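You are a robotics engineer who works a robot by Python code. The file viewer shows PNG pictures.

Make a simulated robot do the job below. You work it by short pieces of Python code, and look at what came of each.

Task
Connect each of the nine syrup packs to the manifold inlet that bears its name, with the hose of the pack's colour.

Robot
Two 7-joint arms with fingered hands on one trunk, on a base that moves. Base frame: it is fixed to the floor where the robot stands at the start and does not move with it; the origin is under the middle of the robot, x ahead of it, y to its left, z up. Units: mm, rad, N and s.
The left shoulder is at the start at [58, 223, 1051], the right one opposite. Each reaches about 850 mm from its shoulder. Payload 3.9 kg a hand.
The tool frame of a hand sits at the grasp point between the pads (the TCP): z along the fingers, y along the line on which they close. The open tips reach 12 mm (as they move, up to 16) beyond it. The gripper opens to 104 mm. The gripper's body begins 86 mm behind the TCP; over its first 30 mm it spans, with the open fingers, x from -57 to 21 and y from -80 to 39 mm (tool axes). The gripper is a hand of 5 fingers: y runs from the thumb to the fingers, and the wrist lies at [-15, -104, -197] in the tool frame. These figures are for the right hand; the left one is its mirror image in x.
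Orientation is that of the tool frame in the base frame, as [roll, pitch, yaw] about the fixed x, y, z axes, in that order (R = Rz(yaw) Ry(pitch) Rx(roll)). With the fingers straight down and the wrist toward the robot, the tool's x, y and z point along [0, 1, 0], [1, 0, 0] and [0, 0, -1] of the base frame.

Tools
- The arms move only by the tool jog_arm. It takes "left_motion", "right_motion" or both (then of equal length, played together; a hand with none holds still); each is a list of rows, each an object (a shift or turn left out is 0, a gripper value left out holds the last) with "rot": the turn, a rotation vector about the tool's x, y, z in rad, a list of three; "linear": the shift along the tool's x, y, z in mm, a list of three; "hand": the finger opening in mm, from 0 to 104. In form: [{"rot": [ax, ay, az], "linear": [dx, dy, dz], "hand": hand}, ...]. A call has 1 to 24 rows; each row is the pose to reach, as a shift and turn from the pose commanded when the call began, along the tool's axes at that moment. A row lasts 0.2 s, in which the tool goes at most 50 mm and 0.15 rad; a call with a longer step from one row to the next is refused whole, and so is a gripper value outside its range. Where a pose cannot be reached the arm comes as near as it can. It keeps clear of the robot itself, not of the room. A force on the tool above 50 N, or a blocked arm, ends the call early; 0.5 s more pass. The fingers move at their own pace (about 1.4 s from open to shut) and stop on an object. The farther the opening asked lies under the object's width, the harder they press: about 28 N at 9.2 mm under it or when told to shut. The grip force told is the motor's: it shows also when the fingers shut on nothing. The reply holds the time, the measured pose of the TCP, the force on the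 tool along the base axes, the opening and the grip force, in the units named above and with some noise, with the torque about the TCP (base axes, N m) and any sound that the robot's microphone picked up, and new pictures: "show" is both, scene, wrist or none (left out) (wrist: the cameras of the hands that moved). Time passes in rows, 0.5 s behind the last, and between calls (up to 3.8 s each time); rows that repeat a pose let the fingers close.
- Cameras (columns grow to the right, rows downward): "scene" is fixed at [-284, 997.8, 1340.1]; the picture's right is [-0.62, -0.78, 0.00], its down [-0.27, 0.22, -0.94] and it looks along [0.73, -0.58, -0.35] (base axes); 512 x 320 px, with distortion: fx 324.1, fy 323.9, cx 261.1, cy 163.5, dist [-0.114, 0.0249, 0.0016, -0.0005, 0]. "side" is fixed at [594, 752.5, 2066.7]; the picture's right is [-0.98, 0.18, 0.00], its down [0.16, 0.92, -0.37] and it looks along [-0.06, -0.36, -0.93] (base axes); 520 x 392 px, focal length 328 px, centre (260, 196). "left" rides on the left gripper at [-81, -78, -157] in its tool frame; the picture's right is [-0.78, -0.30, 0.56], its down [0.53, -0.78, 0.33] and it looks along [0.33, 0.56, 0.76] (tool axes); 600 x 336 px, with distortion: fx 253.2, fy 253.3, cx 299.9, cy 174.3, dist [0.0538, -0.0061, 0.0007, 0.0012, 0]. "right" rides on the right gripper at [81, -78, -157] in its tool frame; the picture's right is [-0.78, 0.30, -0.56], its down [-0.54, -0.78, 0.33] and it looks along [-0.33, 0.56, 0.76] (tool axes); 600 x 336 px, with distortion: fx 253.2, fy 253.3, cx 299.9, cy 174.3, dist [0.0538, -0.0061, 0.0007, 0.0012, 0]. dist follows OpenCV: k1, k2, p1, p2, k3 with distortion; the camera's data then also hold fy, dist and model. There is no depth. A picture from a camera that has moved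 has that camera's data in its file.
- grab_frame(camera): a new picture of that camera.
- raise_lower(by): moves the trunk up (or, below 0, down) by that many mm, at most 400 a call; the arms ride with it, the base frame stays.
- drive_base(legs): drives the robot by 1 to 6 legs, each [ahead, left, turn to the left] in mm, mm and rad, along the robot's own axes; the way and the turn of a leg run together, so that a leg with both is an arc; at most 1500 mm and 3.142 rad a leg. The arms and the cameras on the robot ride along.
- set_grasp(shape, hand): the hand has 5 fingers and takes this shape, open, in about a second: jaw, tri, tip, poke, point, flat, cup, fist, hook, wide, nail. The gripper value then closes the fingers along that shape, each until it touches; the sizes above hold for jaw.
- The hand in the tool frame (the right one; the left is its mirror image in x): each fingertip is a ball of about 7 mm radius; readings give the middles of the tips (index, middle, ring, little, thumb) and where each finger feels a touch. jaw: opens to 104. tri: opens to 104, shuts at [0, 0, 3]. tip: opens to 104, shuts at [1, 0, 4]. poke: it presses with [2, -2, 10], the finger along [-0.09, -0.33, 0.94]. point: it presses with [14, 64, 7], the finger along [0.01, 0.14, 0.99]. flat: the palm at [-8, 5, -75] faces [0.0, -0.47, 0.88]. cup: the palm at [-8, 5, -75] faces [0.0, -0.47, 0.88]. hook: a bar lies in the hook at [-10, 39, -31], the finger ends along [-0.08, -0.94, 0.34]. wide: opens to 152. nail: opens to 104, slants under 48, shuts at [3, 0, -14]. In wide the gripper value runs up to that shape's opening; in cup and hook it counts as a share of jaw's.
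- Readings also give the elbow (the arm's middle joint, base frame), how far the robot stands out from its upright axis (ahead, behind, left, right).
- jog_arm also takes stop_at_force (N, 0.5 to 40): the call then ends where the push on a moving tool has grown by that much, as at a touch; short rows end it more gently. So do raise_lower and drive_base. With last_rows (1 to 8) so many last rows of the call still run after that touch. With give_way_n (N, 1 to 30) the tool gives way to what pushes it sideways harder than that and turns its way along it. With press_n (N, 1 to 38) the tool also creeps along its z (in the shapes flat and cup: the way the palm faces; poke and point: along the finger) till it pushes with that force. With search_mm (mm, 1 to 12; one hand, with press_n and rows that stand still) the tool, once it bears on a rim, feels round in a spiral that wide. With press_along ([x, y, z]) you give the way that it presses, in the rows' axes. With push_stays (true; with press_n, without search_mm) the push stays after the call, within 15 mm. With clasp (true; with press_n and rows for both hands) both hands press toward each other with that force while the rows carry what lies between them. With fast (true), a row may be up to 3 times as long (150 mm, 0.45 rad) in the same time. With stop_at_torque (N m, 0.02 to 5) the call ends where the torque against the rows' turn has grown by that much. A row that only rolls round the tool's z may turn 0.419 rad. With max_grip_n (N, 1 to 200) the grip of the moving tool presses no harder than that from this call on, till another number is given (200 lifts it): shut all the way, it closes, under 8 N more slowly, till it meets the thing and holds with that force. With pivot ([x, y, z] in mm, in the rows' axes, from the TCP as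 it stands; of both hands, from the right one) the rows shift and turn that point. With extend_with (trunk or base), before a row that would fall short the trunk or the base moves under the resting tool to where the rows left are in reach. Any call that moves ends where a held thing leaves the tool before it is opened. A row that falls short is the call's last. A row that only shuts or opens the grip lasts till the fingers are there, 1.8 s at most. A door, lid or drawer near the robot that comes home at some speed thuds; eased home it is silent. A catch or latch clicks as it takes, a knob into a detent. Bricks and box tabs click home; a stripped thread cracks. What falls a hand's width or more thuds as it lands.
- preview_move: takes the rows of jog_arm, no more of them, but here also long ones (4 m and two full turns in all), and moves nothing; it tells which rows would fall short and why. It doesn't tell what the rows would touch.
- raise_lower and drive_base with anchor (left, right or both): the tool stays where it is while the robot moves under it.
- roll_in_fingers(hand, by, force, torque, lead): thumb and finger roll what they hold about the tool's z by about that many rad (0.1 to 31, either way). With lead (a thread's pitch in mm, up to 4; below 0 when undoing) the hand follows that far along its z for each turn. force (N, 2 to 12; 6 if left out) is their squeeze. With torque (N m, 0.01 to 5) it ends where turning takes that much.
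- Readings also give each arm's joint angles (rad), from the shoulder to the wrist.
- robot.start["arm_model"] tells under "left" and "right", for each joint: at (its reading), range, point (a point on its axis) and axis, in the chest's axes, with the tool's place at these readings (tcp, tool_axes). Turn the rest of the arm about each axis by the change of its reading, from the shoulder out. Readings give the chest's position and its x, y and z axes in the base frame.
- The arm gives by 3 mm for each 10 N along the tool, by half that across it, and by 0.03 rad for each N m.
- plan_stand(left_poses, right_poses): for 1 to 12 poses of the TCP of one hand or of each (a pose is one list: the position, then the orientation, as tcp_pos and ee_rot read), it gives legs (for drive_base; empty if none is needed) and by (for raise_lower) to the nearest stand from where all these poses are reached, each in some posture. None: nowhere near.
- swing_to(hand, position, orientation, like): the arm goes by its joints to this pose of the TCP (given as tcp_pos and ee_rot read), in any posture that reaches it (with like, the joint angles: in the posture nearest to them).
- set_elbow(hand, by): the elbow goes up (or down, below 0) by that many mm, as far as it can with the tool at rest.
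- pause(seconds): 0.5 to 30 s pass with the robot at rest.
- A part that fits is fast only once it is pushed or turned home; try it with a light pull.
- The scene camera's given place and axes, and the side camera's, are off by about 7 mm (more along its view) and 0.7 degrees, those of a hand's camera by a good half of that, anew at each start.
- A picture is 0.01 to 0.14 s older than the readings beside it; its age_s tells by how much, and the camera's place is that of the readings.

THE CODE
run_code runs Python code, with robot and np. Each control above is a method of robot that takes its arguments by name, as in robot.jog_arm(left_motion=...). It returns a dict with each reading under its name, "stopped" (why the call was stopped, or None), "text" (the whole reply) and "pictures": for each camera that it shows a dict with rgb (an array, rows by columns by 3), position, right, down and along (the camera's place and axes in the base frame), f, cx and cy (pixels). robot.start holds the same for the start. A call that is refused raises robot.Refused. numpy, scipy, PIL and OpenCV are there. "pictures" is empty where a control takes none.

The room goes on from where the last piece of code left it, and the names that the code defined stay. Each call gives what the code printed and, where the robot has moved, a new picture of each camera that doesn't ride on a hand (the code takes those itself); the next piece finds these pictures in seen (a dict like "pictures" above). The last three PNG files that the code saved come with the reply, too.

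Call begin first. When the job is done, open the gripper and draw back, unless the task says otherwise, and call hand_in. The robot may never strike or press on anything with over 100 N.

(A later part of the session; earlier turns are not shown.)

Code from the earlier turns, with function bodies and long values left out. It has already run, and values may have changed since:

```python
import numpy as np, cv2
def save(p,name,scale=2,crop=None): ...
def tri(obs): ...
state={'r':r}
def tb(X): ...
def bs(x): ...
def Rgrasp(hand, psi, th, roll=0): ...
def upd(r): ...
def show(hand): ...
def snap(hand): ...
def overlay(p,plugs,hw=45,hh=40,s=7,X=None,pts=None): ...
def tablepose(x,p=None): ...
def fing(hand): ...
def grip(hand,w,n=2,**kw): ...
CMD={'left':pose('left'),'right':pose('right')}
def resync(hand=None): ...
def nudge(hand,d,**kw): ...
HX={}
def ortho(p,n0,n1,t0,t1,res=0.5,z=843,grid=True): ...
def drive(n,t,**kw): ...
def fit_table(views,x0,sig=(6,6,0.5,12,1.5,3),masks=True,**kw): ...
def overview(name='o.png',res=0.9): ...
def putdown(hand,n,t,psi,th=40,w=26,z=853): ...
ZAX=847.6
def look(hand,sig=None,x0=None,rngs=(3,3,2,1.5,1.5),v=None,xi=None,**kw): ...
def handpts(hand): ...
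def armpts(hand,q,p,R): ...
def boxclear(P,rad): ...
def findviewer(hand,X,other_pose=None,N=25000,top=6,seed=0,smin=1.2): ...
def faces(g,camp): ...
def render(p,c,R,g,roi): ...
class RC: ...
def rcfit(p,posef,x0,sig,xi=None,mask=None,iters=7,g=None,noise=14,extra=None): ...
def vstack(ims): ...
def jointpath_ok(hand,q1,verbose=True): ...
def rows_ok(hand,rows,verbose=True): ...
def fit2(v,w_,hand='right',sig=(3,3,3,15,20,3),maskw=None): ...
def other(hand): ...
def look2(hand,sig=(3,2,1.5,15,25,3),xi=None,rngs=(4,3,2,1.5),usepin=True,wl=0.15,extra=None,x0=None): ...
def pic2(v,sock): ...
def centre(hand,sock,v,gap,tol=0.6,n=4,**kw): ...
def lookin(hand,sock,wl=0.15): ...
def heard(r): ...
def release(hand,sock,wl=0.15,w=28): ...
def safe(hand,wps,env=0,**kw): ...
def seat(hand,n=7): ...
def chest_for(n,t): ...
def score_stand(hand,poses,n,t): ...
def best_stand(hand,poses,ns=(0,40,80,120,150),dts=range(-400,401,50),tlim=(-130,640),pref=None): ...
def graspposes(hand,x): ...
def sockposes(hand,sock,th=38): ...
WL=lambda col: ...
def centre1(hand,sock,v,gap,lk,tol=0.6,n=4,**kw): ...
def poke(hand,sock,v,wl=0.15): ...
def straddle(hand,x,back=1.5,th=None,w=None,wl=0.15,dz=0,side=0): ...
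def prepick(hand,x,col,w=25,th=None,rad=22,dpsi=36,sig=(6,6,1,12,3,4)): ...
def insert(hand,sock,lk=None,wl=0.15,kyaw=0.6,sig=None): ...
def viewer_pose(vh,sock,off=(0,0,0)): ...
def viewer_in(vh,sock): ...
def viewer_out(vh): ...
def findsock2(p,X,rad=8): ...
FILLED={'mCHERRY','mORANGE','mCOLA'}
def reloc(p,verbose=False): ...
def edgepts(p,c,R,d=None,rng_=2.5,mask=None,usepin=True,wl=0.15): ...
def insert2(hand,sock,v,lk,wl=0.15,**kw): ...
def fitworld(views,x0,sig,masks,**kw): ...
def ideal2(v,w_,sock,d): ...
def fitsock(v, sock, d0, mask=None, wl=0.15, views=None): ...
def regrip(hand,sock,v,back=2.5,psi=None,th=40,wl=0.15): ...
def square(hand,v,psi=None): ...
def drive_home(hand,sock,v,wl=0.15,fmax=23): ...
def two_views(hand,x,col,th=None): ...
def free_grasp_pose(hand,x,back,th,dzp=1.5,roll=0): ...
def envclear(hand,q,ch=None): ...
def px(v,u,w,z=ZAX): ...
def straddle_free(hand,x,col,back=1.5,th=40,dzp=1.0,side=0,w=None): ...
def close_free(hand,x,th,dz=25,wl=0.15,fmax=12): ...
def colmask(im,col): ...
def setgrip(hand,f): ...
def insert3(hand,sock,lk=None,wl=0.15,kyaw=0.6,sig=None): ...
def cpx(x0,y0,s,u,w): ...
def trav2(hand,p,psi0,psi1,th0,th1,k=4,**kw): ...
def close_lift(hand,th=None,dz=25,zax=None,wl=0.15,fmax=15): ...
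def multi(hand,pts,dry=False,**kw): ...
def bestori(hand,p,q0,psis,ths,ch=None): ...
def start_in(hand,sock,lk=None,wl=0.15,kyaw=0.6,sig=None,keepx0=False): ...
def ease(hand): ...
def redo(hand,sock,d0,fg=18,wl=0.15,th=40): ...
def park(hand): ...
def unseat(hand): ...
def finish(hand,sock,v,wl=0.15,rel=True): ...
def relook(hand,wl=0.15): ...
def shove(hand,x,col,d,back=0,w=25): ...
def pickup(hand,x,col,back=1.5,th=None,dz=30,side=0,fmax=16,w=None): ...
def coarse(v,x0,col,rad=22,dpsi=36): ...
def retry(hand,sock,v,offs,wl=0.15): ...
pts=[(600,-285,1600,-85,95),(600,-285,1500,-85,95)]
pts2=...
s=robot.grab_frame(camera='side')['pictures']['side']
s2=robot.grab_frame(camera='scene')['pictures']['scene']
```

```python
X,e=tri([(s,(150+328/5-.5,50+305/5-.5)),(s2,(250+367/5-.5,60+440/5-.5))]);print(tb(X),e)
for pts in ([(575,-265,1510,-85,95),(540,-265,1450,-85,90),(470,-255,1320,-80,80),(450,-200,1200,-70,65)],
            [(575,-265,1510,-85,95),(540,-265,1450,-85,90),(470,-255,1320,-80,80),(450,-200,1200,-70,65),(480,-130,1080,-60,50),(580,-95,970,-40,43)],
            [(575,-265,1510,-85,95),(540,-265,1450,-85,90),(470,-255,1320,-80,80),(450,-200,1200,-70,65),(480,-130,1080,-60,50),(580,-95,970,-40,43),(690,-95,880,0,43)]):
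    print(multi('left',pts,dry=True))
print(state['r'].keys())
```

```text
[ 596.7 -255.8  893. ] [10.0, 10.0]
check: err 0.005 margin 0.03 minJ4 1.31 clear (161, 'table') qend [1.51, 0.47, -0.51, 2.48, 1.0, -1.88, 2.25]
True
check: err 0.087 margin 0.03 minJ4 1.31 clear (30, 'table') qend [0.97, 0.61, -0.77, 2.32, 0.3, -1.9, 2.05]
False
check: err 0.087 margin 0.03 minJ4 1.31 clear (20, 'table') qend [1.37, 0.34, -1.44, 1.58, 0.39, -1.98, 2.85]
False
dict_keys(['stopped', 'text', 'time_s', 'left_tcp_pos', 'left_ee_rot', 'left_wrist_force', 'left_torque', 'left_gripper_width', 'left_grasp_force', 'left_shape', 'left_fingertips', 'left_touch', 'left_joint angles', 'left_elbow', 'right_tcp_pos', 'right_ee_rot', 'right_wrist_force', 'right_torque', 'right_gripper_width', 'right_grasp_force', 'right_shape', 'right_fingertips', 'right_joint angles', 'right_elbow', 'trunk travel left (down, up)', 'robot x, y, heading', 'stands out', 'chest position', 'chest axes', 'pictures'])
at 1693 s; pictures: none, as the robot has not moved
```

```python
multi('left',[(590,-280,1530,-85,95),(560,-280,1490,-85,92),(530,-280,1450,-85,88)],step=15,hold=2,stop_at_force=4);show('left')
r=upd(robot.raise_lower(by=-50,stop_at_force=5));resync();show('left');show('right')
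r=upd(robot.set_elbow(hand='left',by=120));resync();show('left');fing('left')
print(state['r']['trunk travel left (down, up)'])
pts=[(480,-265,1300,-80,75),(460,-210,1190,-70,60),(490,-135,1080,-60,48),(580,-95,970,-35,43),(690,-95,880,0,43)]
print(multi('left',pts,dry=True))
s=overview('b.png')
```

```text
check: err 0.000 margin 0.47 minJ4 1.27 clear (242, 'table') qend [1.81, 0.16, -0.42, 1.68, 0.96, -1.4, 1.97]
  !! off target 3.6 0.005
left tcp [ 532.9 -281.6 1448.5] q [1.895, 0.298, -0.611, 1.672, 1.079, -1.243, 2.07] elbow [ 426.8   76.1 1189.5] F [-0.  -0.9 -0.9] w 13.6 g 7.4 t 1698.6
left tcp [ 531.5 -280.  1399. ] q [1.885, 0.098, -0.361, 1.707, 0.911, -1.489, 1.979] elbow [ 459.5   17.5 1112.6] F [-0.6  0.  -0.6] w 13.6 g 7.2 t 1702.8
right tcp [ 506.7 -498.6 1070. ] q [1.105, 1.342, -0.225, 2.149, 1.662, -1.351, 1.171] elbow [ 206.9 -772.8 1019.2] F [-0.   1.1 -0.4] w 23.1 g 0.1 t 1702.8
left tcp [ 531.5 -281.7 1400.3] q [2.426, 0.592, -1.267, 1.703, 1.415, -0.784, 2.304] elbow [ 356.8  156.8 1233.7] F [-0.3 -0.  -0.4] w 11.3 g 7.0 t 1704.9
t 1704.9 w 11.3 g 7.0 idx [-1.1, 11.9, 3.5] th [-1.9, -14.0, 3.3] touch [[-1.6, 6.8, 3.8], None, None, None, [-1.6, -8.4, 2.4]]
[-174.0, 217.0]
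check: err 0.028 margin 0.03 minJ4 1.68 clear (93, 'table') qend [1.7, 0.38, -1.62, 1.68, 0.69, -1.98, 2.97]
False
at 1705 s; pictures: scene, side, b.png
```

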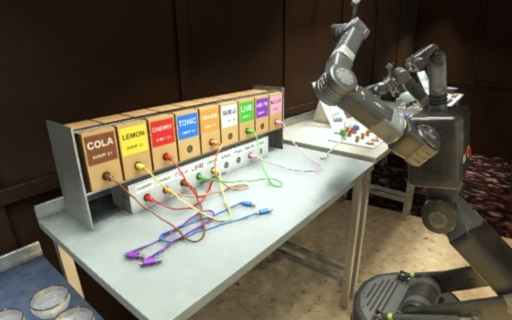

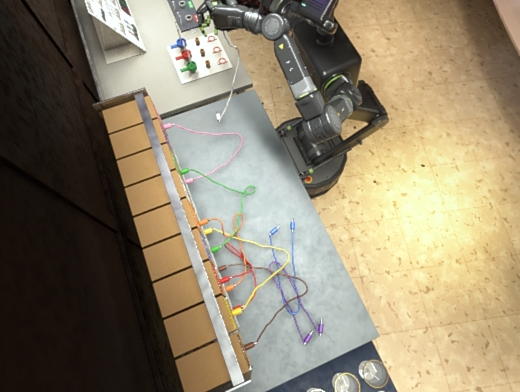

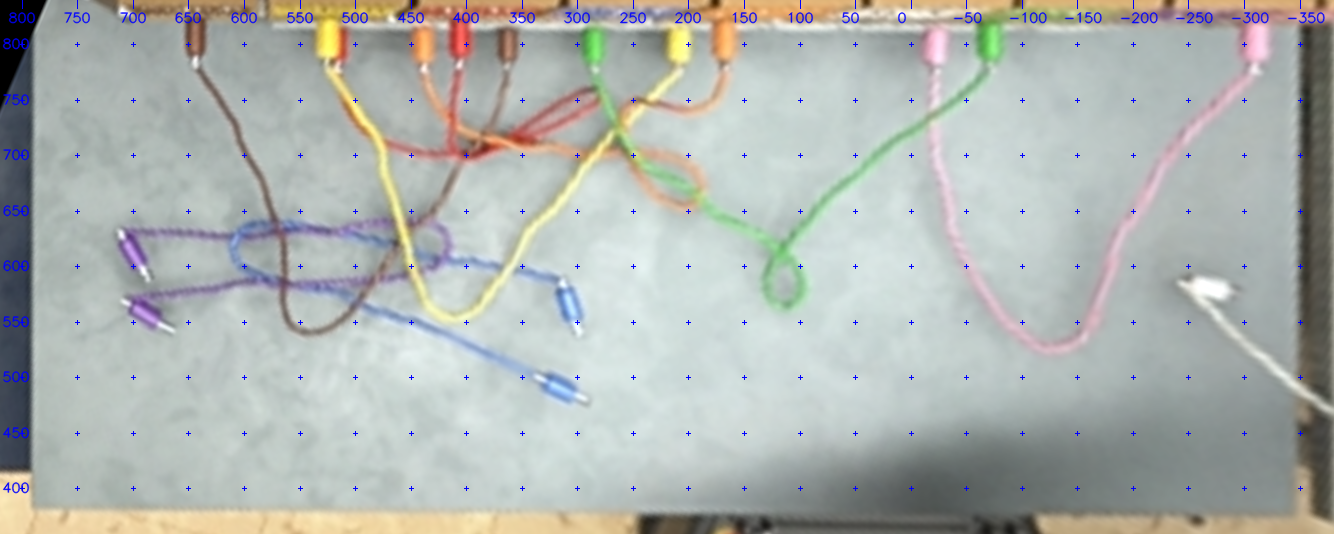

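```python
cands=[[(500,-220,1310,-85,70),(490,-140,1200,-85,52),(520,-90,1080,-80,42),(600,-80,980,-60,40),(670,-90,910,-30,42),(690,-95,880,0,43)],
[(500,-220,1310,-85,70),(490,-140,1200,-85,52),(520,-90,1080,-80,42),(600,-80,980,-60,40)],
[(500,-220,1310,-85,70),(490,-140,1200,-85,52),(520,-90,1080,-80,42)]]
for c in cands: print(multi('left',c,dry=True))
print(robot.start['arm_model']['left'].keys())
```

```text
check: err 0.028 margin 0.03 minJ4 1.68 clear (93, 'table') qend [1.7, 0.38, -1.62, 1.68, 0.69, -1.98, 2.97]
False
check: err 0.000 margin 0.23 minJ4 1.79 clear (196, 'table') qend [2.04, 1.05, -1.64, 2.25, 0.98, -1.19, 2.13]
True
check: err 0.000 margin 0.25 minJ4 1.79 clear (226, 'table') qend [2.22, 1.2, -1.44, 2.27, 1.54, -1.11, 1.65]
True
dict_keys(['at', 'range', 'point', 'axis', 'slides', 'tcp', 'tool_axes'])
at 1705 s; pictures: none, as the robot has not moved
```

```python
multi('left',[(500,-220,1310,-85,70),(490,-140,1200,-85,52),(520,-90,1080,-80,42),(600,-80,980,-60,40)],step=20,hold=2,stop_at_force=4);show('left');fing('left')
v=snap('left');save(v,'a.png',2)
s=overview('b.png')
ps=[(bs([690,-95,880]),Rgrasp('left',0,43)),(bs([690,-95,852]),Rgrasp('left',0,43))]+sockposes('left','mSODA')
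print(best_stand('left',ps,ns=(0,40,80),tlim=(-480,0)))
```

```text
check: err 0.000 margin 0.23 minJ4 1.79 clear (196, 'table') qend [2.04, 1.05, -1.64, 2.25, 0.98, -1.19, 2.13]
  !! off target 3.6 0.003
left tcp [597.2 -79.9 977.8] q [2.025, 1.038, -1.635, 2.255, 0.972, -1.194, 2.138] elbow [ 319.6  263.4 1101.9] F [ 0.7 -0.6  0.6] w 13.2 g 7.4 t 1728.2
t 1728.2 w 13.2 g 7.4 idx [-1.1, 11.9, 3.5] th [-0.5, -15.7, 2.5] touch [[-1.4, 8.0, 4.0], None, None, None, [-0.7, -9.0, 2.9]]
[(0.3, 40, -383), (np.float64(0.28), 40, -333), (0.3, 80, -433), (0.3, 40, -433), (np.float64(0.27), 80, -383)]
(40, np.float64(-382.594519498189))
at 1728 s; pictures: scene, side, a.png, b.png
```

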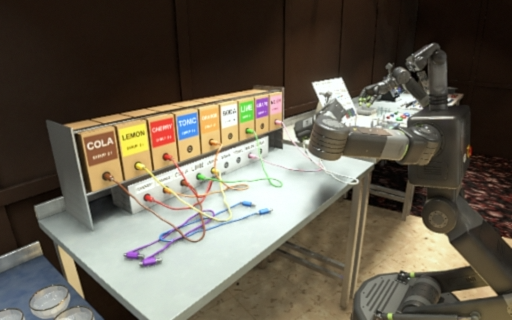

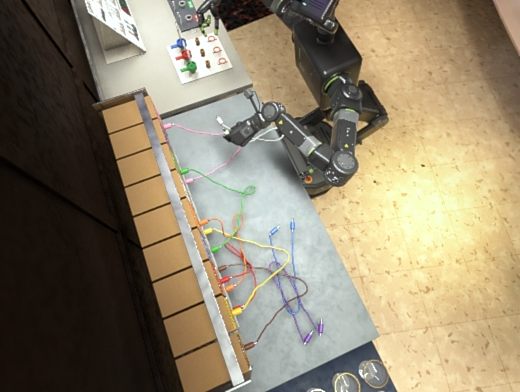

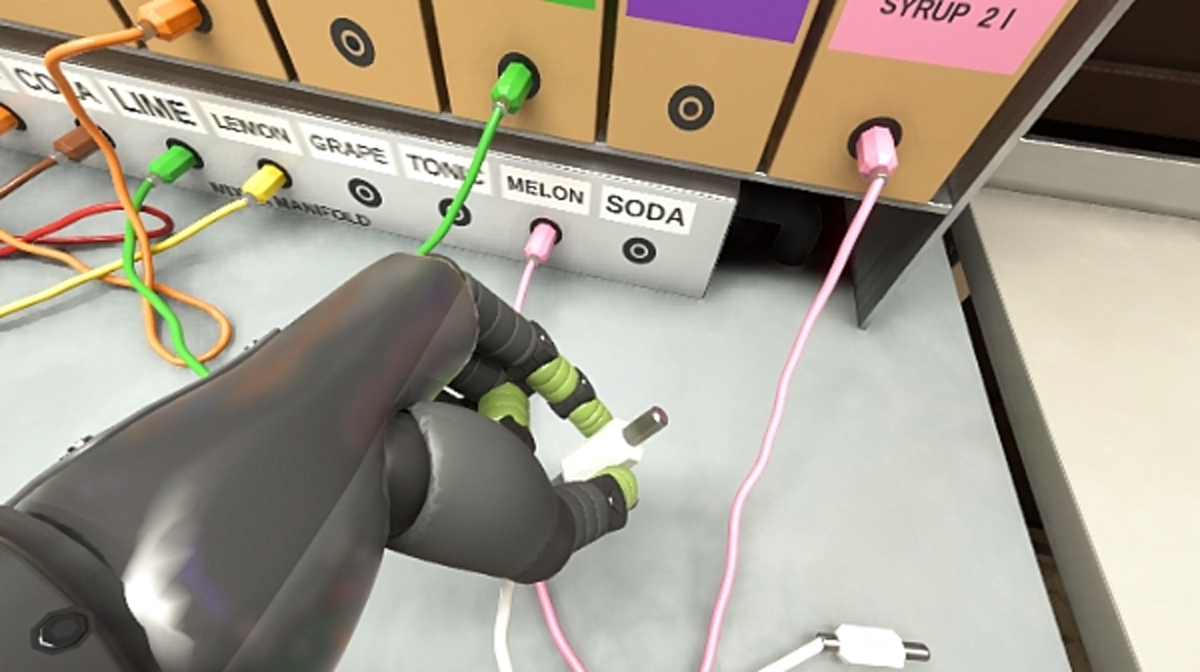

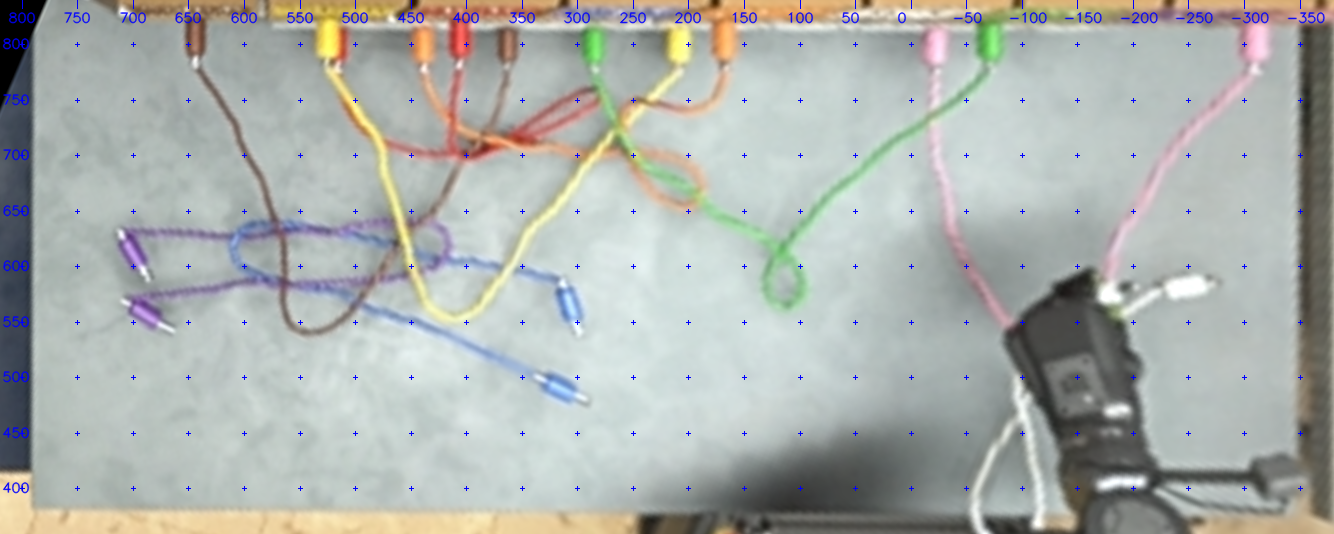

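```python
multi('left',[(680,-90,930,-45,40)],step=15,hold=1,stop_at_force=4);show('left')
park('right');show('right')
drive(50,-375,anchor='left');show('left');show('right')
print(multi('left',[(690,-92,910,-20,42),(695,-92,885,0,43)],dry=True))
v=relook('left',wl=1.0);print(HX['left'])
save(overlay(v,[v['plug']],60,50,6),'a.png',1)
```

```text
check: err 0.000 margin 0.33 minJ4 2.01 clear (148, 'table') qend [1.9, 0.8, -1.71, 2.01, 0.76, -1.31, 2.4]
left tcp [679.2 -91.9 928.6] q [1.908, 0.787, -1.696, 2.007, 0.771, -1.325, 2.4] elbow [ 384.2  212.2 1087.2] F [-0.6  0.4 -0.3] w 13.3 g 6.9 t 1732.5
right tcp [ 508.7 -495.9 1170.6] q [1.635, 1.068, -0.377, 1.911, 1.637, -1.751, 1.229] elbow [ 294.9 -734.5 1048.2] F [-0.7 -0.5  0.1] w 23.1 g 0.0 t 1734.3
base [  48.  -379.7    0. ] -0.62
left tcp [678.6 -93.7 928.9] q [1.899, 1.108, -1.703, 1.873, 0.867, -1.018, 2.04] elbow [ 276.   128.5 1075.3] F [ 0.2 -0.  -0.7] w 13.3 g 6.8 t 1738.4
right tcp [ 478.8 -647.4 1170.2] q [1.623, 1.072, -0.377, 1.915, 1.635, -1.744, 1.225] elbow [ 264.9 -888.5 1051.9] F [-0.3 -0.3  0.5] w 23.1 g 0.1 t 1738.4
check: err 0.000 margin 0.17 minJ4 1.73 clear (97, 'table') qend [1.78, 0.74, -1.72, 1.73, 0.67, -1.7, 2.83]
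True
ns 4 inhand [ 0.6 -1.6 -0.9 22.2  5.5 -0. ] fit 0.15 93 | tip [ 706.6 -107.3  928.8] yaw -22.7 pitch 5.5
[ 0.6 -1.6 -0.9 22.2  5.5 -0. ]
at 1739 s; pictures: scene, side, a.png
```

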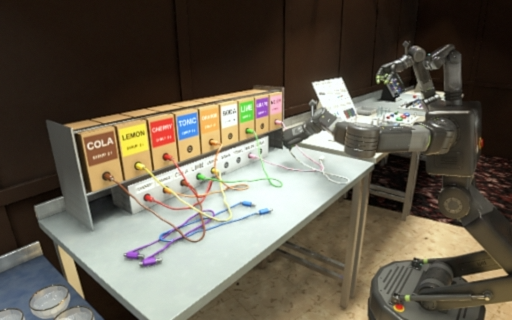

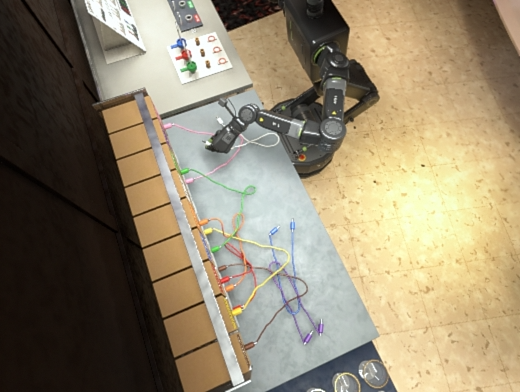

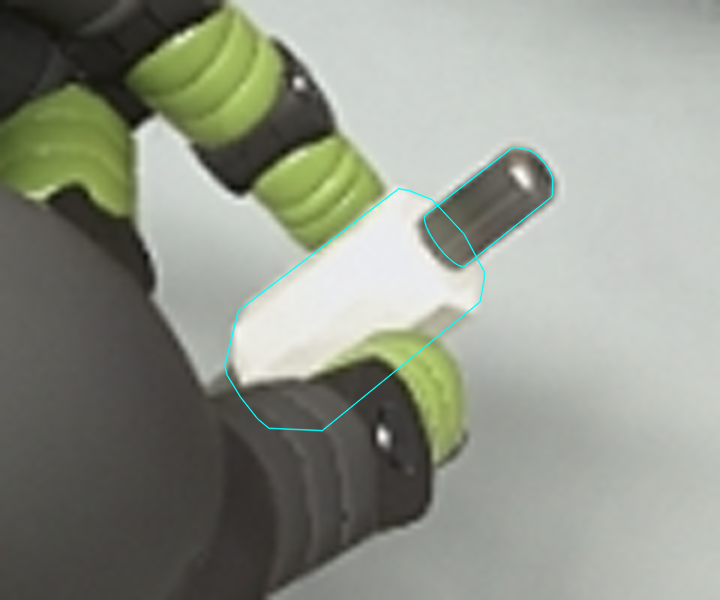

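```python
multi('left',[(690,-92,905,-20,40),(700,-90,885,-8,40)],step=15,hold=1,stop_at_force=4)
v=putdown('left',700,-90,-8,th=40)
v=reloc(v)
x=np.array([700,-90,ZAX,0,0,0.])
try:
    x=coarse(v,x,'white',rad=22,dpsi=44)
except Exception as e: print(e)
x,E=fit_table([v],x,sig=(6,6,1,12,3,4),wl=1.0);print(x)
save(overlay(v,[tablepose(x)],80,60,5),'a.png',1)
```

```text
check: err 0.000 margin 0.32 minJ4 1.74 clear (103, 'table') qend [1.8, 0.8, -1.73, 1.74, 0.69, -1.58, 2.68]
left tcp [700.4 -89.6 854.2] q [1.752, 0.778, -1.758, 1.724, 0.648, -1.557, 2.73] elbow [ 360.8   54.7 1050.9] F [-0.7 -0.   0.2] w 9.9 g 7.2 t 1748.1
t 1748.1 w 9.9 g 7.2 idx [-1.0, 8.9, 4.0] th [-2.0, -11.2, 2.4] touch [[-1.0, 8.0, 3.8], None, None, None, [-2.6, -8.8, 1.9]]
t 1750.0 w 25.4 g 0.0 idx [0.5, 20.6, 4.3] th [-0.5, -21.6, 2.9] touch None
coarse [  0.9 698.5 -89.    0. ]
plug [697.1 -90.4 847.4   2.5  -0.5  -0.2] [ 0.1 90. ] sd [0.4 0.4 0.9 0.9 2.  3.5]
[697.1 -90.4 847.4   2.5  -0.5  -0.2]
at 1751 s; pictures: scene, side, a.png
```

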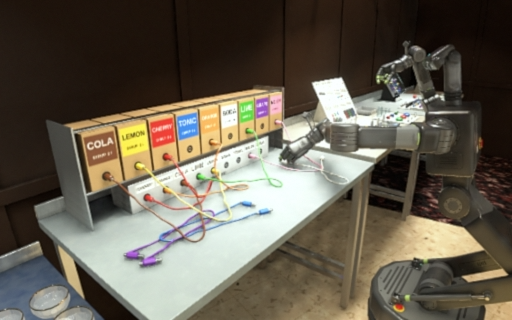

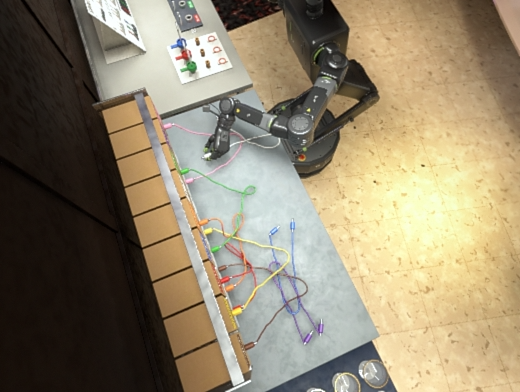

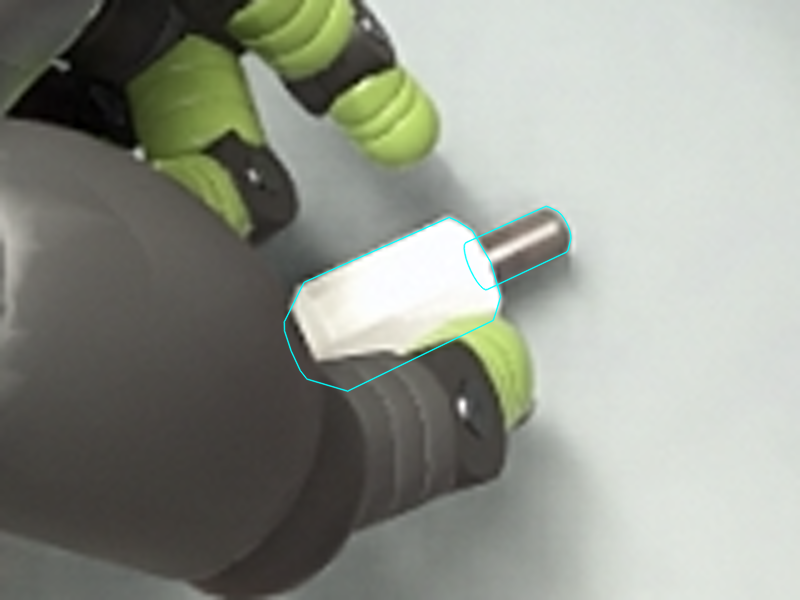

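```python
ok=pickup('left',x,'white',th=40,dz=30);print(ok);show('left')
```

```text
plug [697.1 -90.2 847.3   1.9  -0.8  -0.2] [  0.2 103. ] sd [0.2 0.2 0.3 0.8 1.6 1.9]
corr [  0.6  -0.8 -14.8]
left tcp [693.1 -90.3 851.5] q [1.737, 0.702, -1.737, 1.669, 0.686, -1.707, 2.841] elbow [ 375.5   37.1 1045.6] F [-0.  -0.1  0.2] w 25.4 g 0.0 t 1754.7
t 1754.7 w 25.4 g 0.0 idx [0.5, 20.6, 4.3] th [-0.5, -21.6, 2.9] touch None
seat z 851.7 F [ 0.2 -0.1  1.6] [[4.8, 20.8, 10.6], None, None, None, [5.2, -22.1, 12.3]]
t 1757.5 w 10.8 g 12.6 idx [-5.3, 11.1, 4.4] th [-0.2, -14.0, 3.1] touch [[-4.5, 6.6, 4.1], None, None, None, [-0.7, -10.0, 4.3]]
tool z 851.1459600366733 tcp z 851.2
ns 3 inhand [ 3.4 -0.5 -0.9 -8.   0.1  0.2] fit 0.15 84 | tip [728.2 -93.3 847.6] yaw -6.3 pitch 0.0
ns 3 inhand [ 3.4 -0.6 -0.7 -8.   0.2  0.3] fit 0.15 85 | tip [728.1 -93.4 847.8] yaw -6.3 pitch 0.1
t 1758.7 w 12.0 g 7.0 idx [-0.9, 12.3, 3.7] th [-0.2, -14.0, 3.1] touch [[-1.8, 8.3, 4.0], None, None, None, [-1.4, -8.4, 3.3]]
ns 3 inhand [ 0.9 -0.6 -0.7 -0.6  1.4  0.1] fit 0.13 93 | tip [726.6 -90.2 877.8] yaw 1.2 pitch 1.4
True
left tcp [694.6 -91.8 881.4] q [1.794, 0.707, -1.724, 1.682, 0.728, -1.737, 2.808] elbow [ 375.8   38.7 1060.3] F [-0.8 -0.3 -0.2] w 12.0 g 7.0 t 1758.7
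at 1759 s; pictures: scene, side, a.png
```

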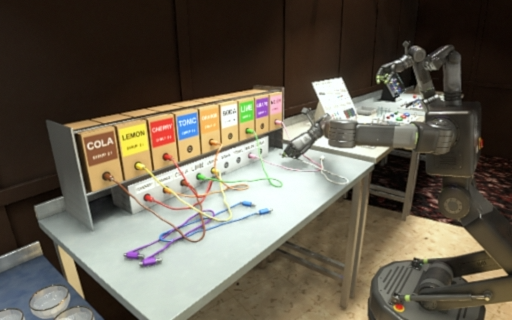

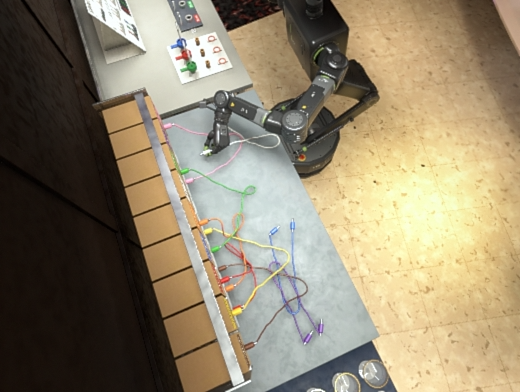

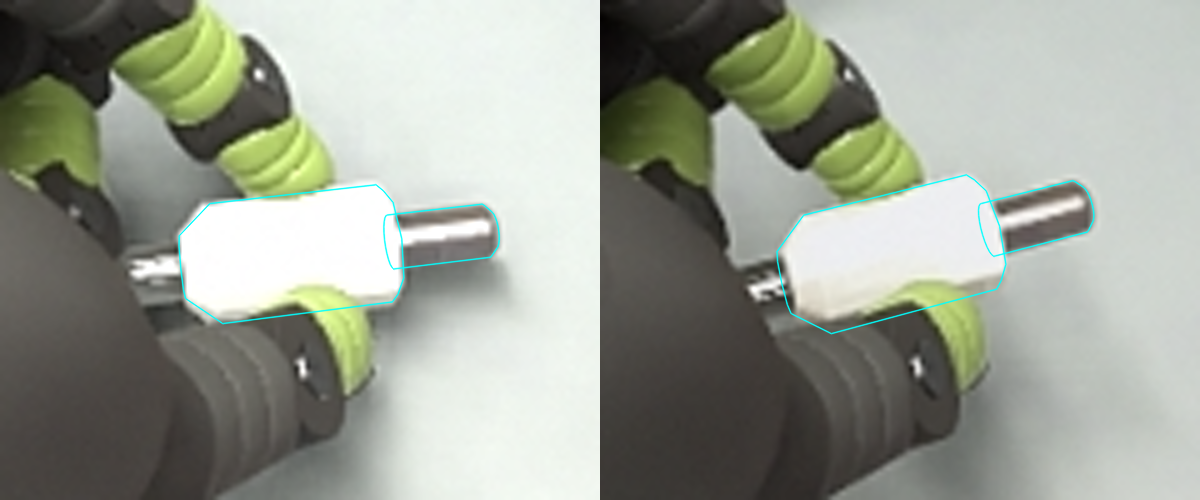

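```python
v,ok=start_in('left','mSODA',wl=1.0);print(ok)
```

```text
check: err 0.000 margin 0.23 minJ4 1.10 clear (21, 'rack') qend [1.77, 0.51, -1.71, 1.1, 0.75, -1.44, 2.52]
ns 4 inhand [ 1.1 -0.7 -0.6 -1.2  3.3 -0.2] fit 0.15 89 | tip [805.2 -68.9 879.9] yaw -0.9 pitch 2.0
  err [12.  -1.3 -0.4]
ns 4 inhand [ 1.1 -0.7 -0.6 -2.   4.8 -0.1] fit 0.16 91 | tip [813.2 -71.1 880.6] yaw -1.7 pitch 3.6
  err [ 3.9  0.9 -1.1]
ns 4 inhand [ 1.  -0.7 -0.6 -1.1  2.9 -0.1] fit 0.14 80 | tip [812.4 -68.9 878.4] yaw -0.8 pitch 1.7
  err [ 4.8 -1.3  1.1]
ns 4 inhand [ 1.1 -0.7 -0.6 -1.1  2.9 -0.2] fit 0.16 81 | tip [811.8 -70.7 879.1] yaw -0.8 pitch 1.6
  err [5.4 0.5 0.4]
ns 4 inhand [ 1.1 -0.7 -0.6 -1.1  2.8 -0.1] fit 0.15 82 | tip [812.1 -70.4 879.9] yaw -0.8 pitch 1.5
left tcp [787.9 -71.5 883.9] q [1.772, 0.548, -1.698, 1.204, 0.735, -1.494, 2.56] elbow [ 401.9   -4.8 1055.9] F [-0.1  1.4  0. ] w 12.3 g 7.1 t 1767.1
ns 3 inhand [ 1.2 -1.3 -0.6  0.9  3.1 -0.2] fit 0.2 53 | tip [820.3 -70.4 880.4] yaw 1.3 pitch 1.9
tip err [-3.1  0.2 -0.9] centre err [26.   0.8  0.1]
True
at 1767 s; pictures: scene, side, a.png
```

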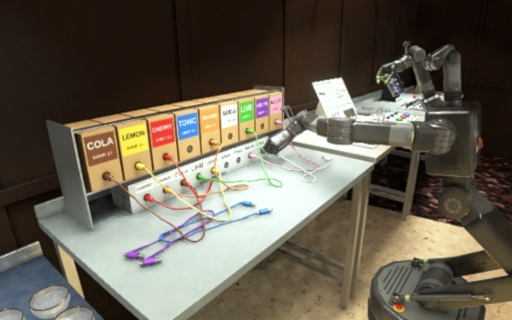

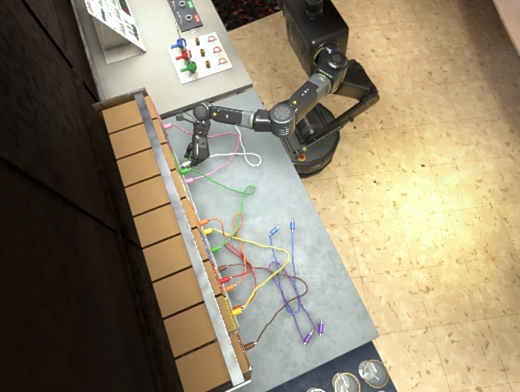

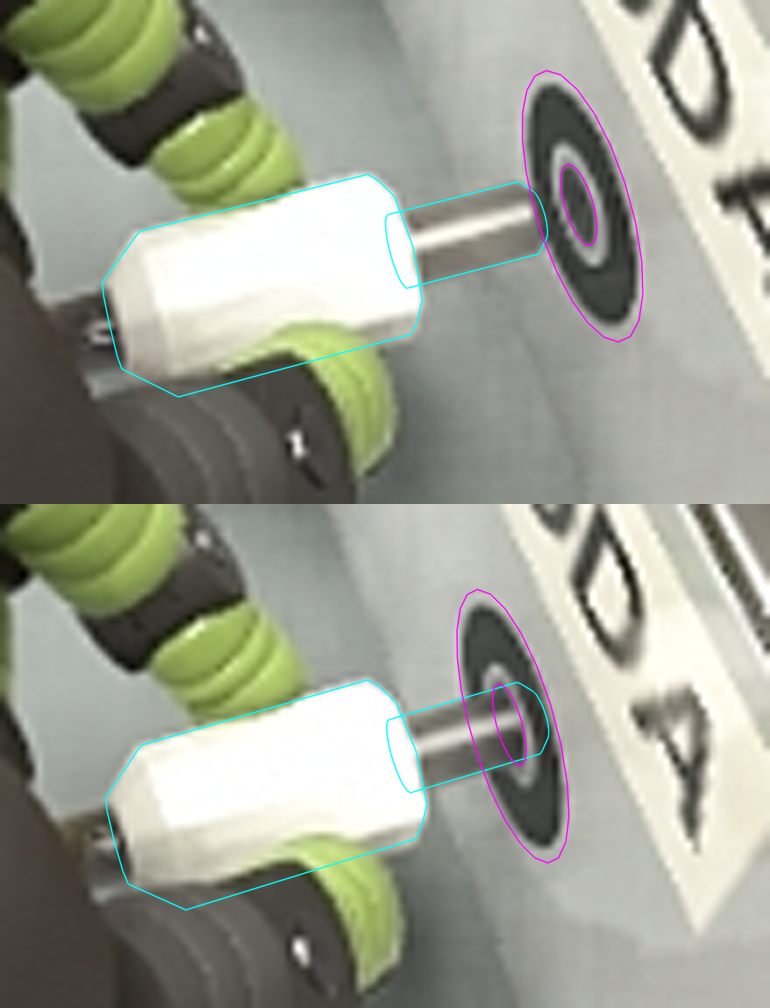

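```python
v,sn,done=finish('left','mSODA',v,1.0);show('left');print(FILLED)
```

```text
in: inhand [ 1.7 -0.2 -0.6 -6.3  3.7  0.2] fit 0.18 55 centre err [23.5 -2.6  0.9] yaw -5.9 pitch 2.3 F [-3.   0.6 -0.3] g 16.3
     tips x -4.6 -1.0
  in: inhand [  2.9   0.3  -0.5 -11.9   5.4   0.3] fit 0.25 60 centre err [22.8 -3.9  1.5] yaw -9.0 pitch 3.6 F [-5.   1.7 -0.2] g 15.5
  in: inhand [ 1.3 -0.8 -0.6  0.2  2.1 -0.1] fit 0.2 52 centre err [21.   1.   0.1] yaw 2.8 pitch 0.4 F [-4.7 -1.5 -0.7] g 16.3
     tips x -1.3 -3.0
  in: inhand [ 0.5 -0.8 -0.7 -0.4  1.1  0. ] fit 0.24 51 centre err [20.   0.7 -0.2] yaw 2.1 pitch -0.6 F [-6.5 -1.2 -0.1] g 15.8
     tips x -1.3 -2.3
  in: inhand [-0.  -0.8 -0.6 -1.8  3.   0.1] fit 0.22 50 centre err [17.7  0.2  0.4] yaw 0.8 pitch 1.2 F [-9.7 -0.8 -0.2] g 16.1
     tips x -1.3 -1.1
  !! off target 4.3 0.008
  in: inhand [-0.7 -0.8 -0.7 -2.1  1.6  0.1] fit 0.23 51 centre err [17.2  0.1 -0.1] yaw 0.5 pitch -0.1 F [-12.4  -1.3   0.4] g 15.6
     tips x -1.3 -1.1
  >> heard: snap
  in: inhand [-0.4 -0.7 -0.8 -2.4  2.2 -0.2] fit 0.18 51 centre err [13.3  0.1  0.1] yaw 0.2 pitch 0.5 F [-10.5  -0.8   0.7] g 16.2
     tips x -1.3 -1.1
snap True
  in: inhand [ 2.2 -0.9 -0.6 -2.5  3.2 -0.4] fit 0.19 55 centre err [13.3 -0.   0.4] yaw -0.2 pitch 1.6 F [ 3.9 -0.8 -1.1] g 16.2
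pull test [ 3.9 -0.8 -1.1] held
t 1784.4 w 26.9 g 0.0 idx [0.0, 21.8, 3.9] th [-1.3, -22.2, 2.9] touch None
done True
left tcp [752.6 -69.9 937.7] q [1.873, 0.618, -1.686, 1.377, 0.791, -1.655, 2.583] elbow [ 389.8   14.1 1084.3] F [-0.1 -0.5  0.1] w 26.9 g 0.1 t 1786.8
{'mSODA', 'mCHERRY', 'mCOLA', 'pORANGE', 'mLIME', 'pCHERRY', 'pCOLA', 'pMELON', 'pLIME', 'mMELON', 'mORANGE', 'pLEMON', 'mLEMON'}
at 1787 s; pictures: scene, side, a.png
```

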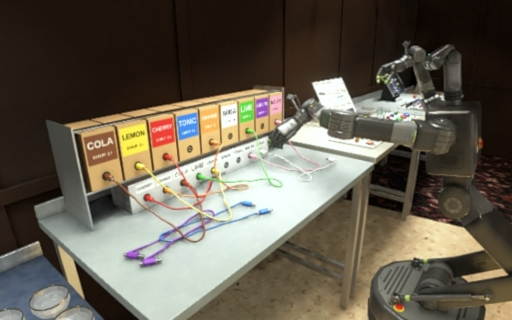

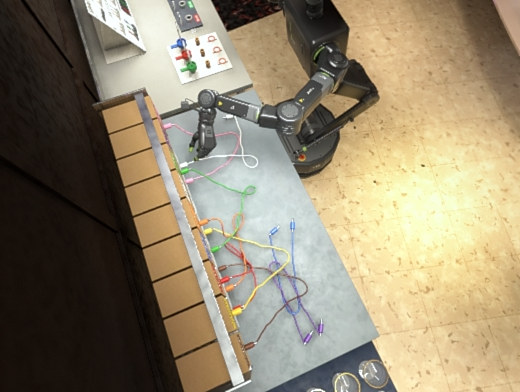

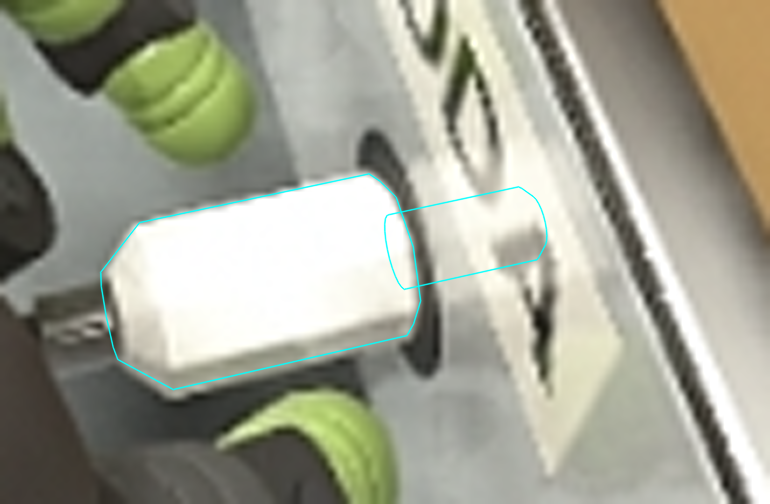

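```python
multi('left',[(700,-75,960,0,38),(640,-80,1020,-30,40)],step=20,stop_at_force=4)
park('left');show('left')
drive(80,380);show('left');show('right')
s=overview('b.png')
save(ortho(s,440,720,240,780,0.4),'a.png',1)
```

```text
check: err 0.000 margin 0.25 minJ4 1.52 clear (96, 'rack') qend [2.04, 1.11, -1.58, 1.99, 0.95, -1.45, 2.18]
left tcp [ 477.8 -109.1 1171.5] q [2.255, 1.353, -1.223, 1.943, 1.855, -1.4, 1.171] elbow [ 184.   160.4 1106. ] F [-0.1 -0.1  0.4] w 26.9 g 0.0 t 1796.8
base [ 85.5 390.8   0. ] -1.36
left tcp [ 516.7  654.  1170.9] q [2.255, 1.353, -1.223, 1.943, 1.855, -1.4, 1.171] elbow [ 230.3  926.  1104.7] F [-0.9 -0.5  0.1] w 26.9 g 0.0 t 1801.2
right tcp [ 513.2  115.8 1171.1] q [1.606, 1.075, -0.377, 1.92, 1.634, -1.733, 1.222] elbow [ 293.9 -123.2 1050.4] F [ 0.7 -0.3 -0.8] w 23.1 g 0.1 t 1801.2
at 1801 s; pictures: scene, side, b.png, a.png
```

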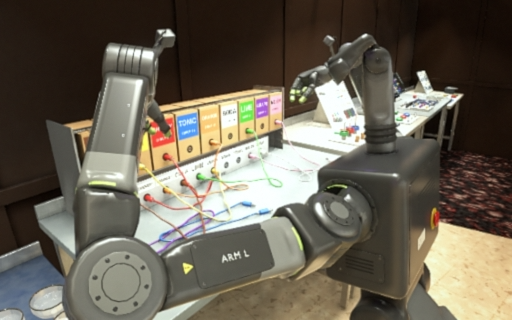

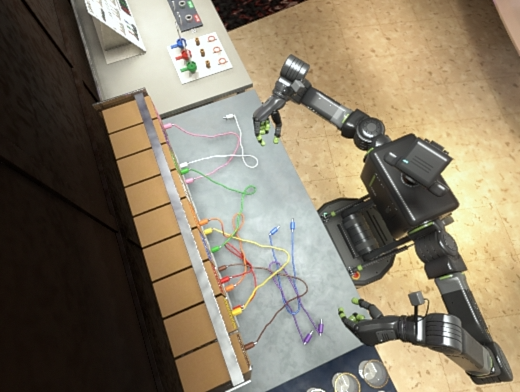

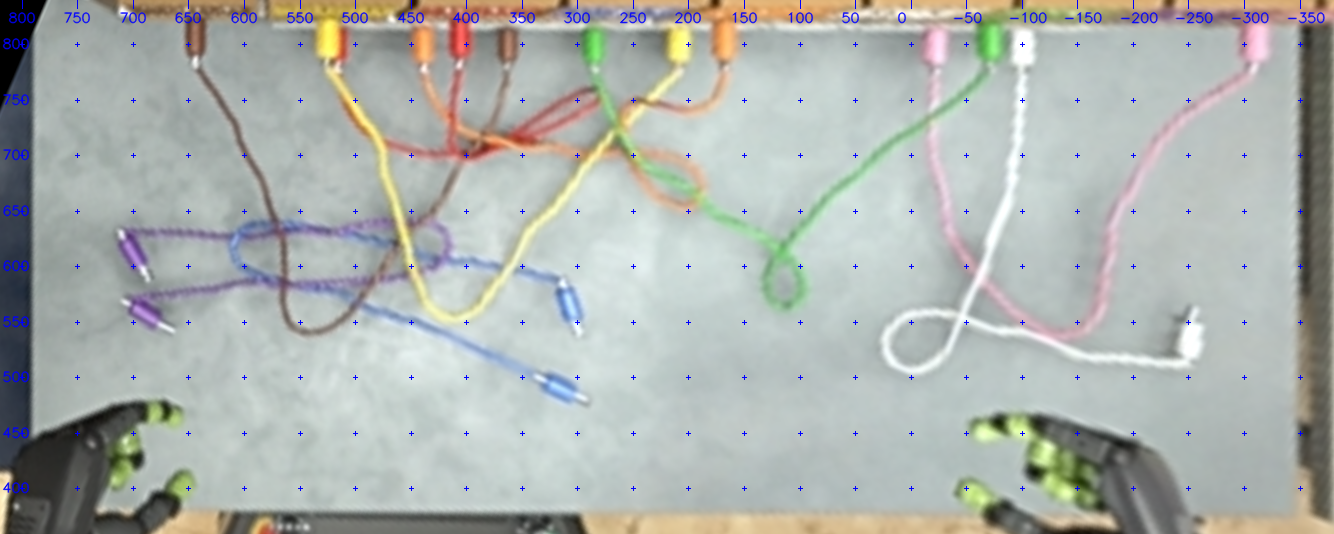

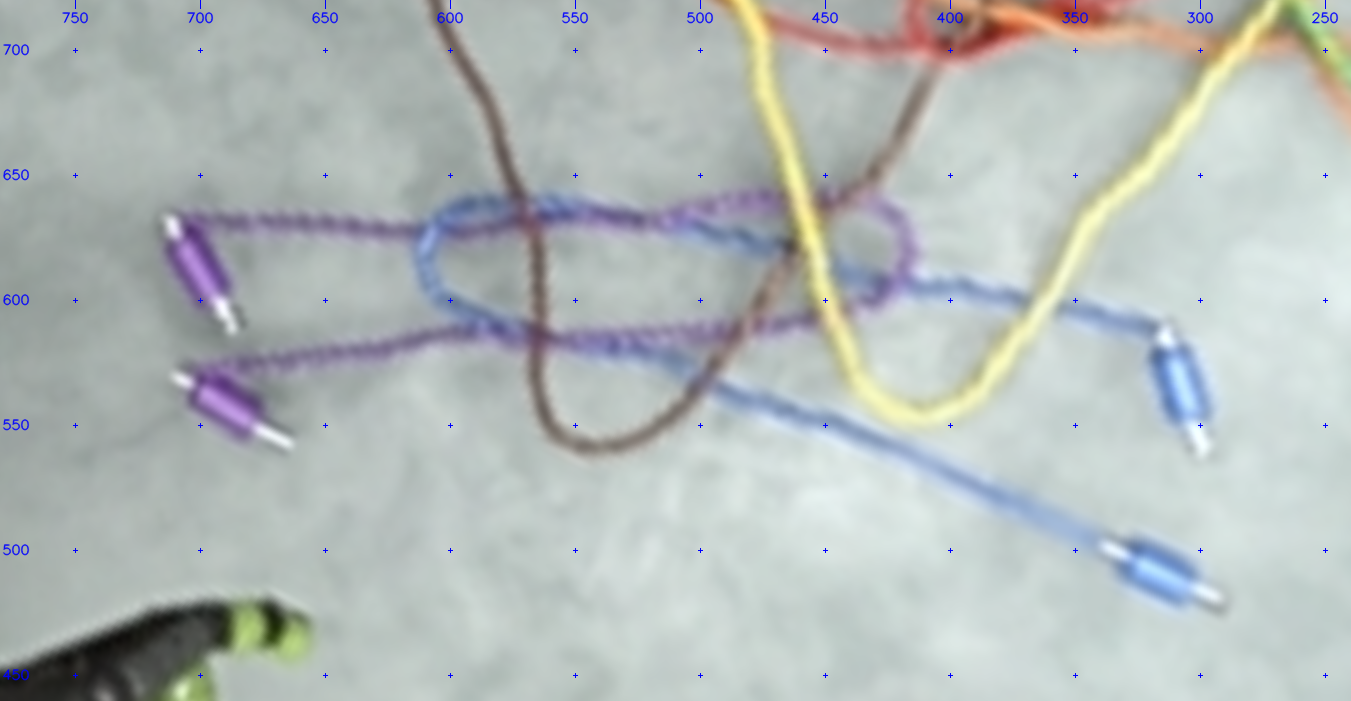

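```python
x=np.array([558,688,ZAX,-123,0,0.])
ps=graspposes('left',x)
st=best_stand('left',ps);print(st)
```

```text
[(np.float64(0.58), 80, 391), (np.float64(0.56), 120, 391), (np.float64(0.61), 40, 391), (np.float64(0.66), 80, 441), (np.float64(0.53), 80, 341)]
(80, np.float64(390.6715665368712))
at 1801 s; pictures: none, as the robot has not moved
```

```python
x,v=prepick('left',x,'purple',th=38);print(x)
save(overlay(v,[tablepose(x)],110,80,5),'a.png',1)
```

```text
!! off target 3.5 0.005
left tcp [558.1 717.7 902.2] q [1.621, 1.361, -1.457, 1.539, 2.374, -1.183, -0.318] elbow [ 241.6  927.5 1048.6] F [-0.  -0.5  0.4] w 24.7 g 0.0 t 1804.4
coarse [   0.6  558.5  697.  -131. ]
plug [ 559.2  697.8  847.5 -135.2   -0.8    0.9] [ 0.4 79. ] sd [0.3 0.4 0.9 1.4 2.7 3.9]
[ 559.2  697.8  847.5 -135.2   -0.8    0.9]
at 1804 s; pictures: scene, side, a.png
```

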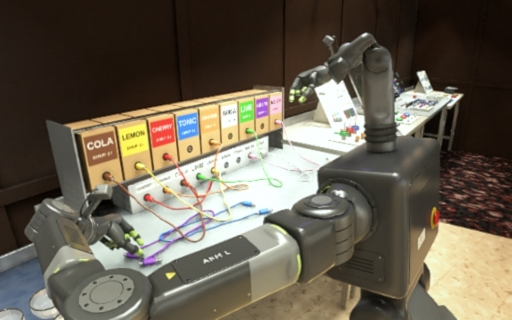

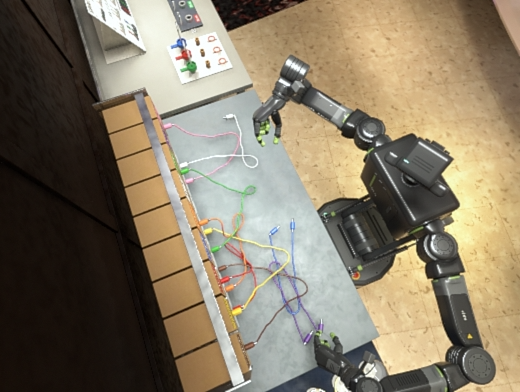

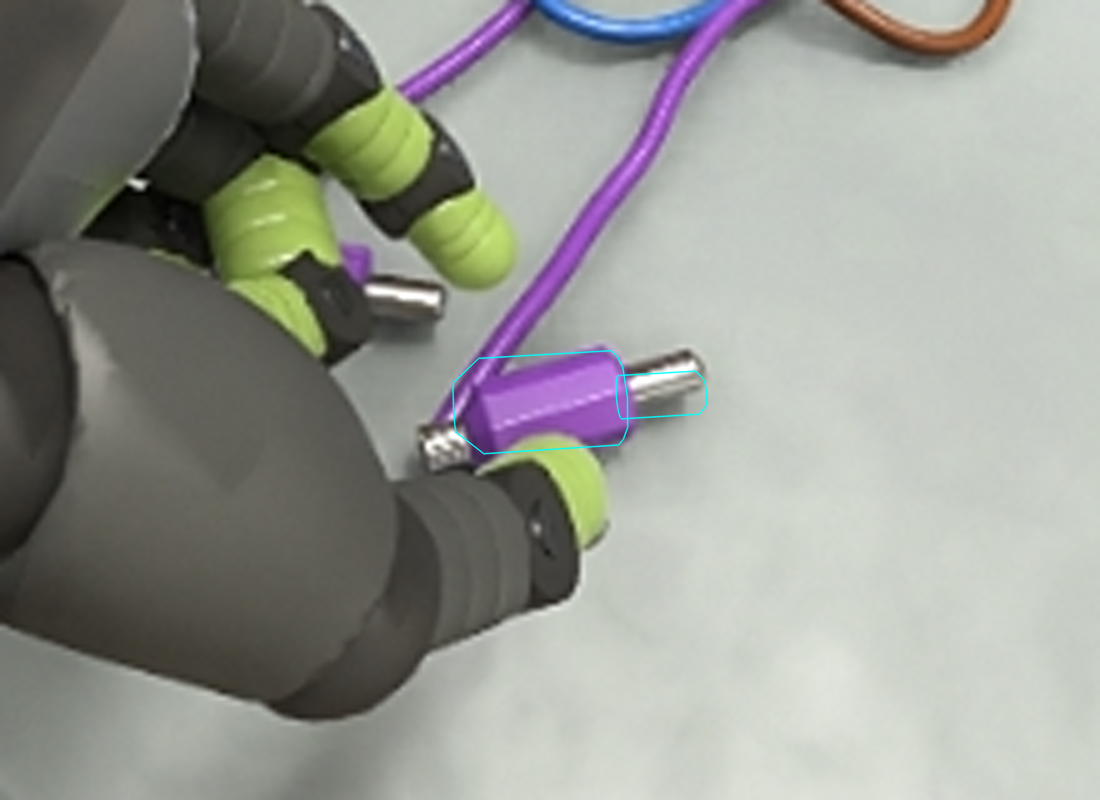

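```python
x,E=fit_table([v],np.array([559,697,ZAX,-121,0,0.]),sig=(6,6,0.5,5,2,4),wl=0.15);print(x)
save(overlay(v,[tablepose(x)],60,40,6),'b.png',1)
x1,v,ok=straddle('left',x,back=-14,th=38,dz=2,w=24,side=-2)
print(ok)
if ok:
    y=tb(CMD['left'][1][:,1])
    r=nudge('left',y*(-30),step=4,hold=2,stop_at_force=4);show('left')
    nudge('left',y*4+[0,0,14],step=5,hold=2)
v=reloc(snap('left'));save(v,'a.png',2)
```

```text
plug [ 557.8  698.3  847.5 -123.5    0.1    0.7] [ 0.1 89. ] sd [0.2 0.3 0.5 0.9 1.7 3.7]
[ 557.8  698.3  847.5 -123.5    0.1    0.7]
plug [ 557.7  699.   847.4 -123.3   -0.2    0.8] [ 0.1 87. ] sd [0.2 0.2 0.3 1.  1.7 2. ]
corr [  0.2  -0.8 -13.8]
left tcp [549.1 690.1 855.8] q [1.52, 1.356, -1.482, 1.627, 2.356, -1.044, -0.342] elbow [ 241.1  927.  1038.3] F [-0.2  0.5  0.2] w 23.4 g 0.0 t 1808.1
t 1808.1 w 23.4 g 0.0 idx [0.3, 18.3, 3.8] th [0.1, -20.5, 2.4] touch None
True
left tcp [524.9 705.5 855. ] q [1.497, 1.44, -1.473, 1.681, 2.377, -1.054, -0.377] elbow [ 216.7  931.9 1043.1] F [-0.6 -0.9  0.1] w 23.4 g 0.1 t 1810.3
at 1811 s; pictures: scene, side, b.png, a.png
```

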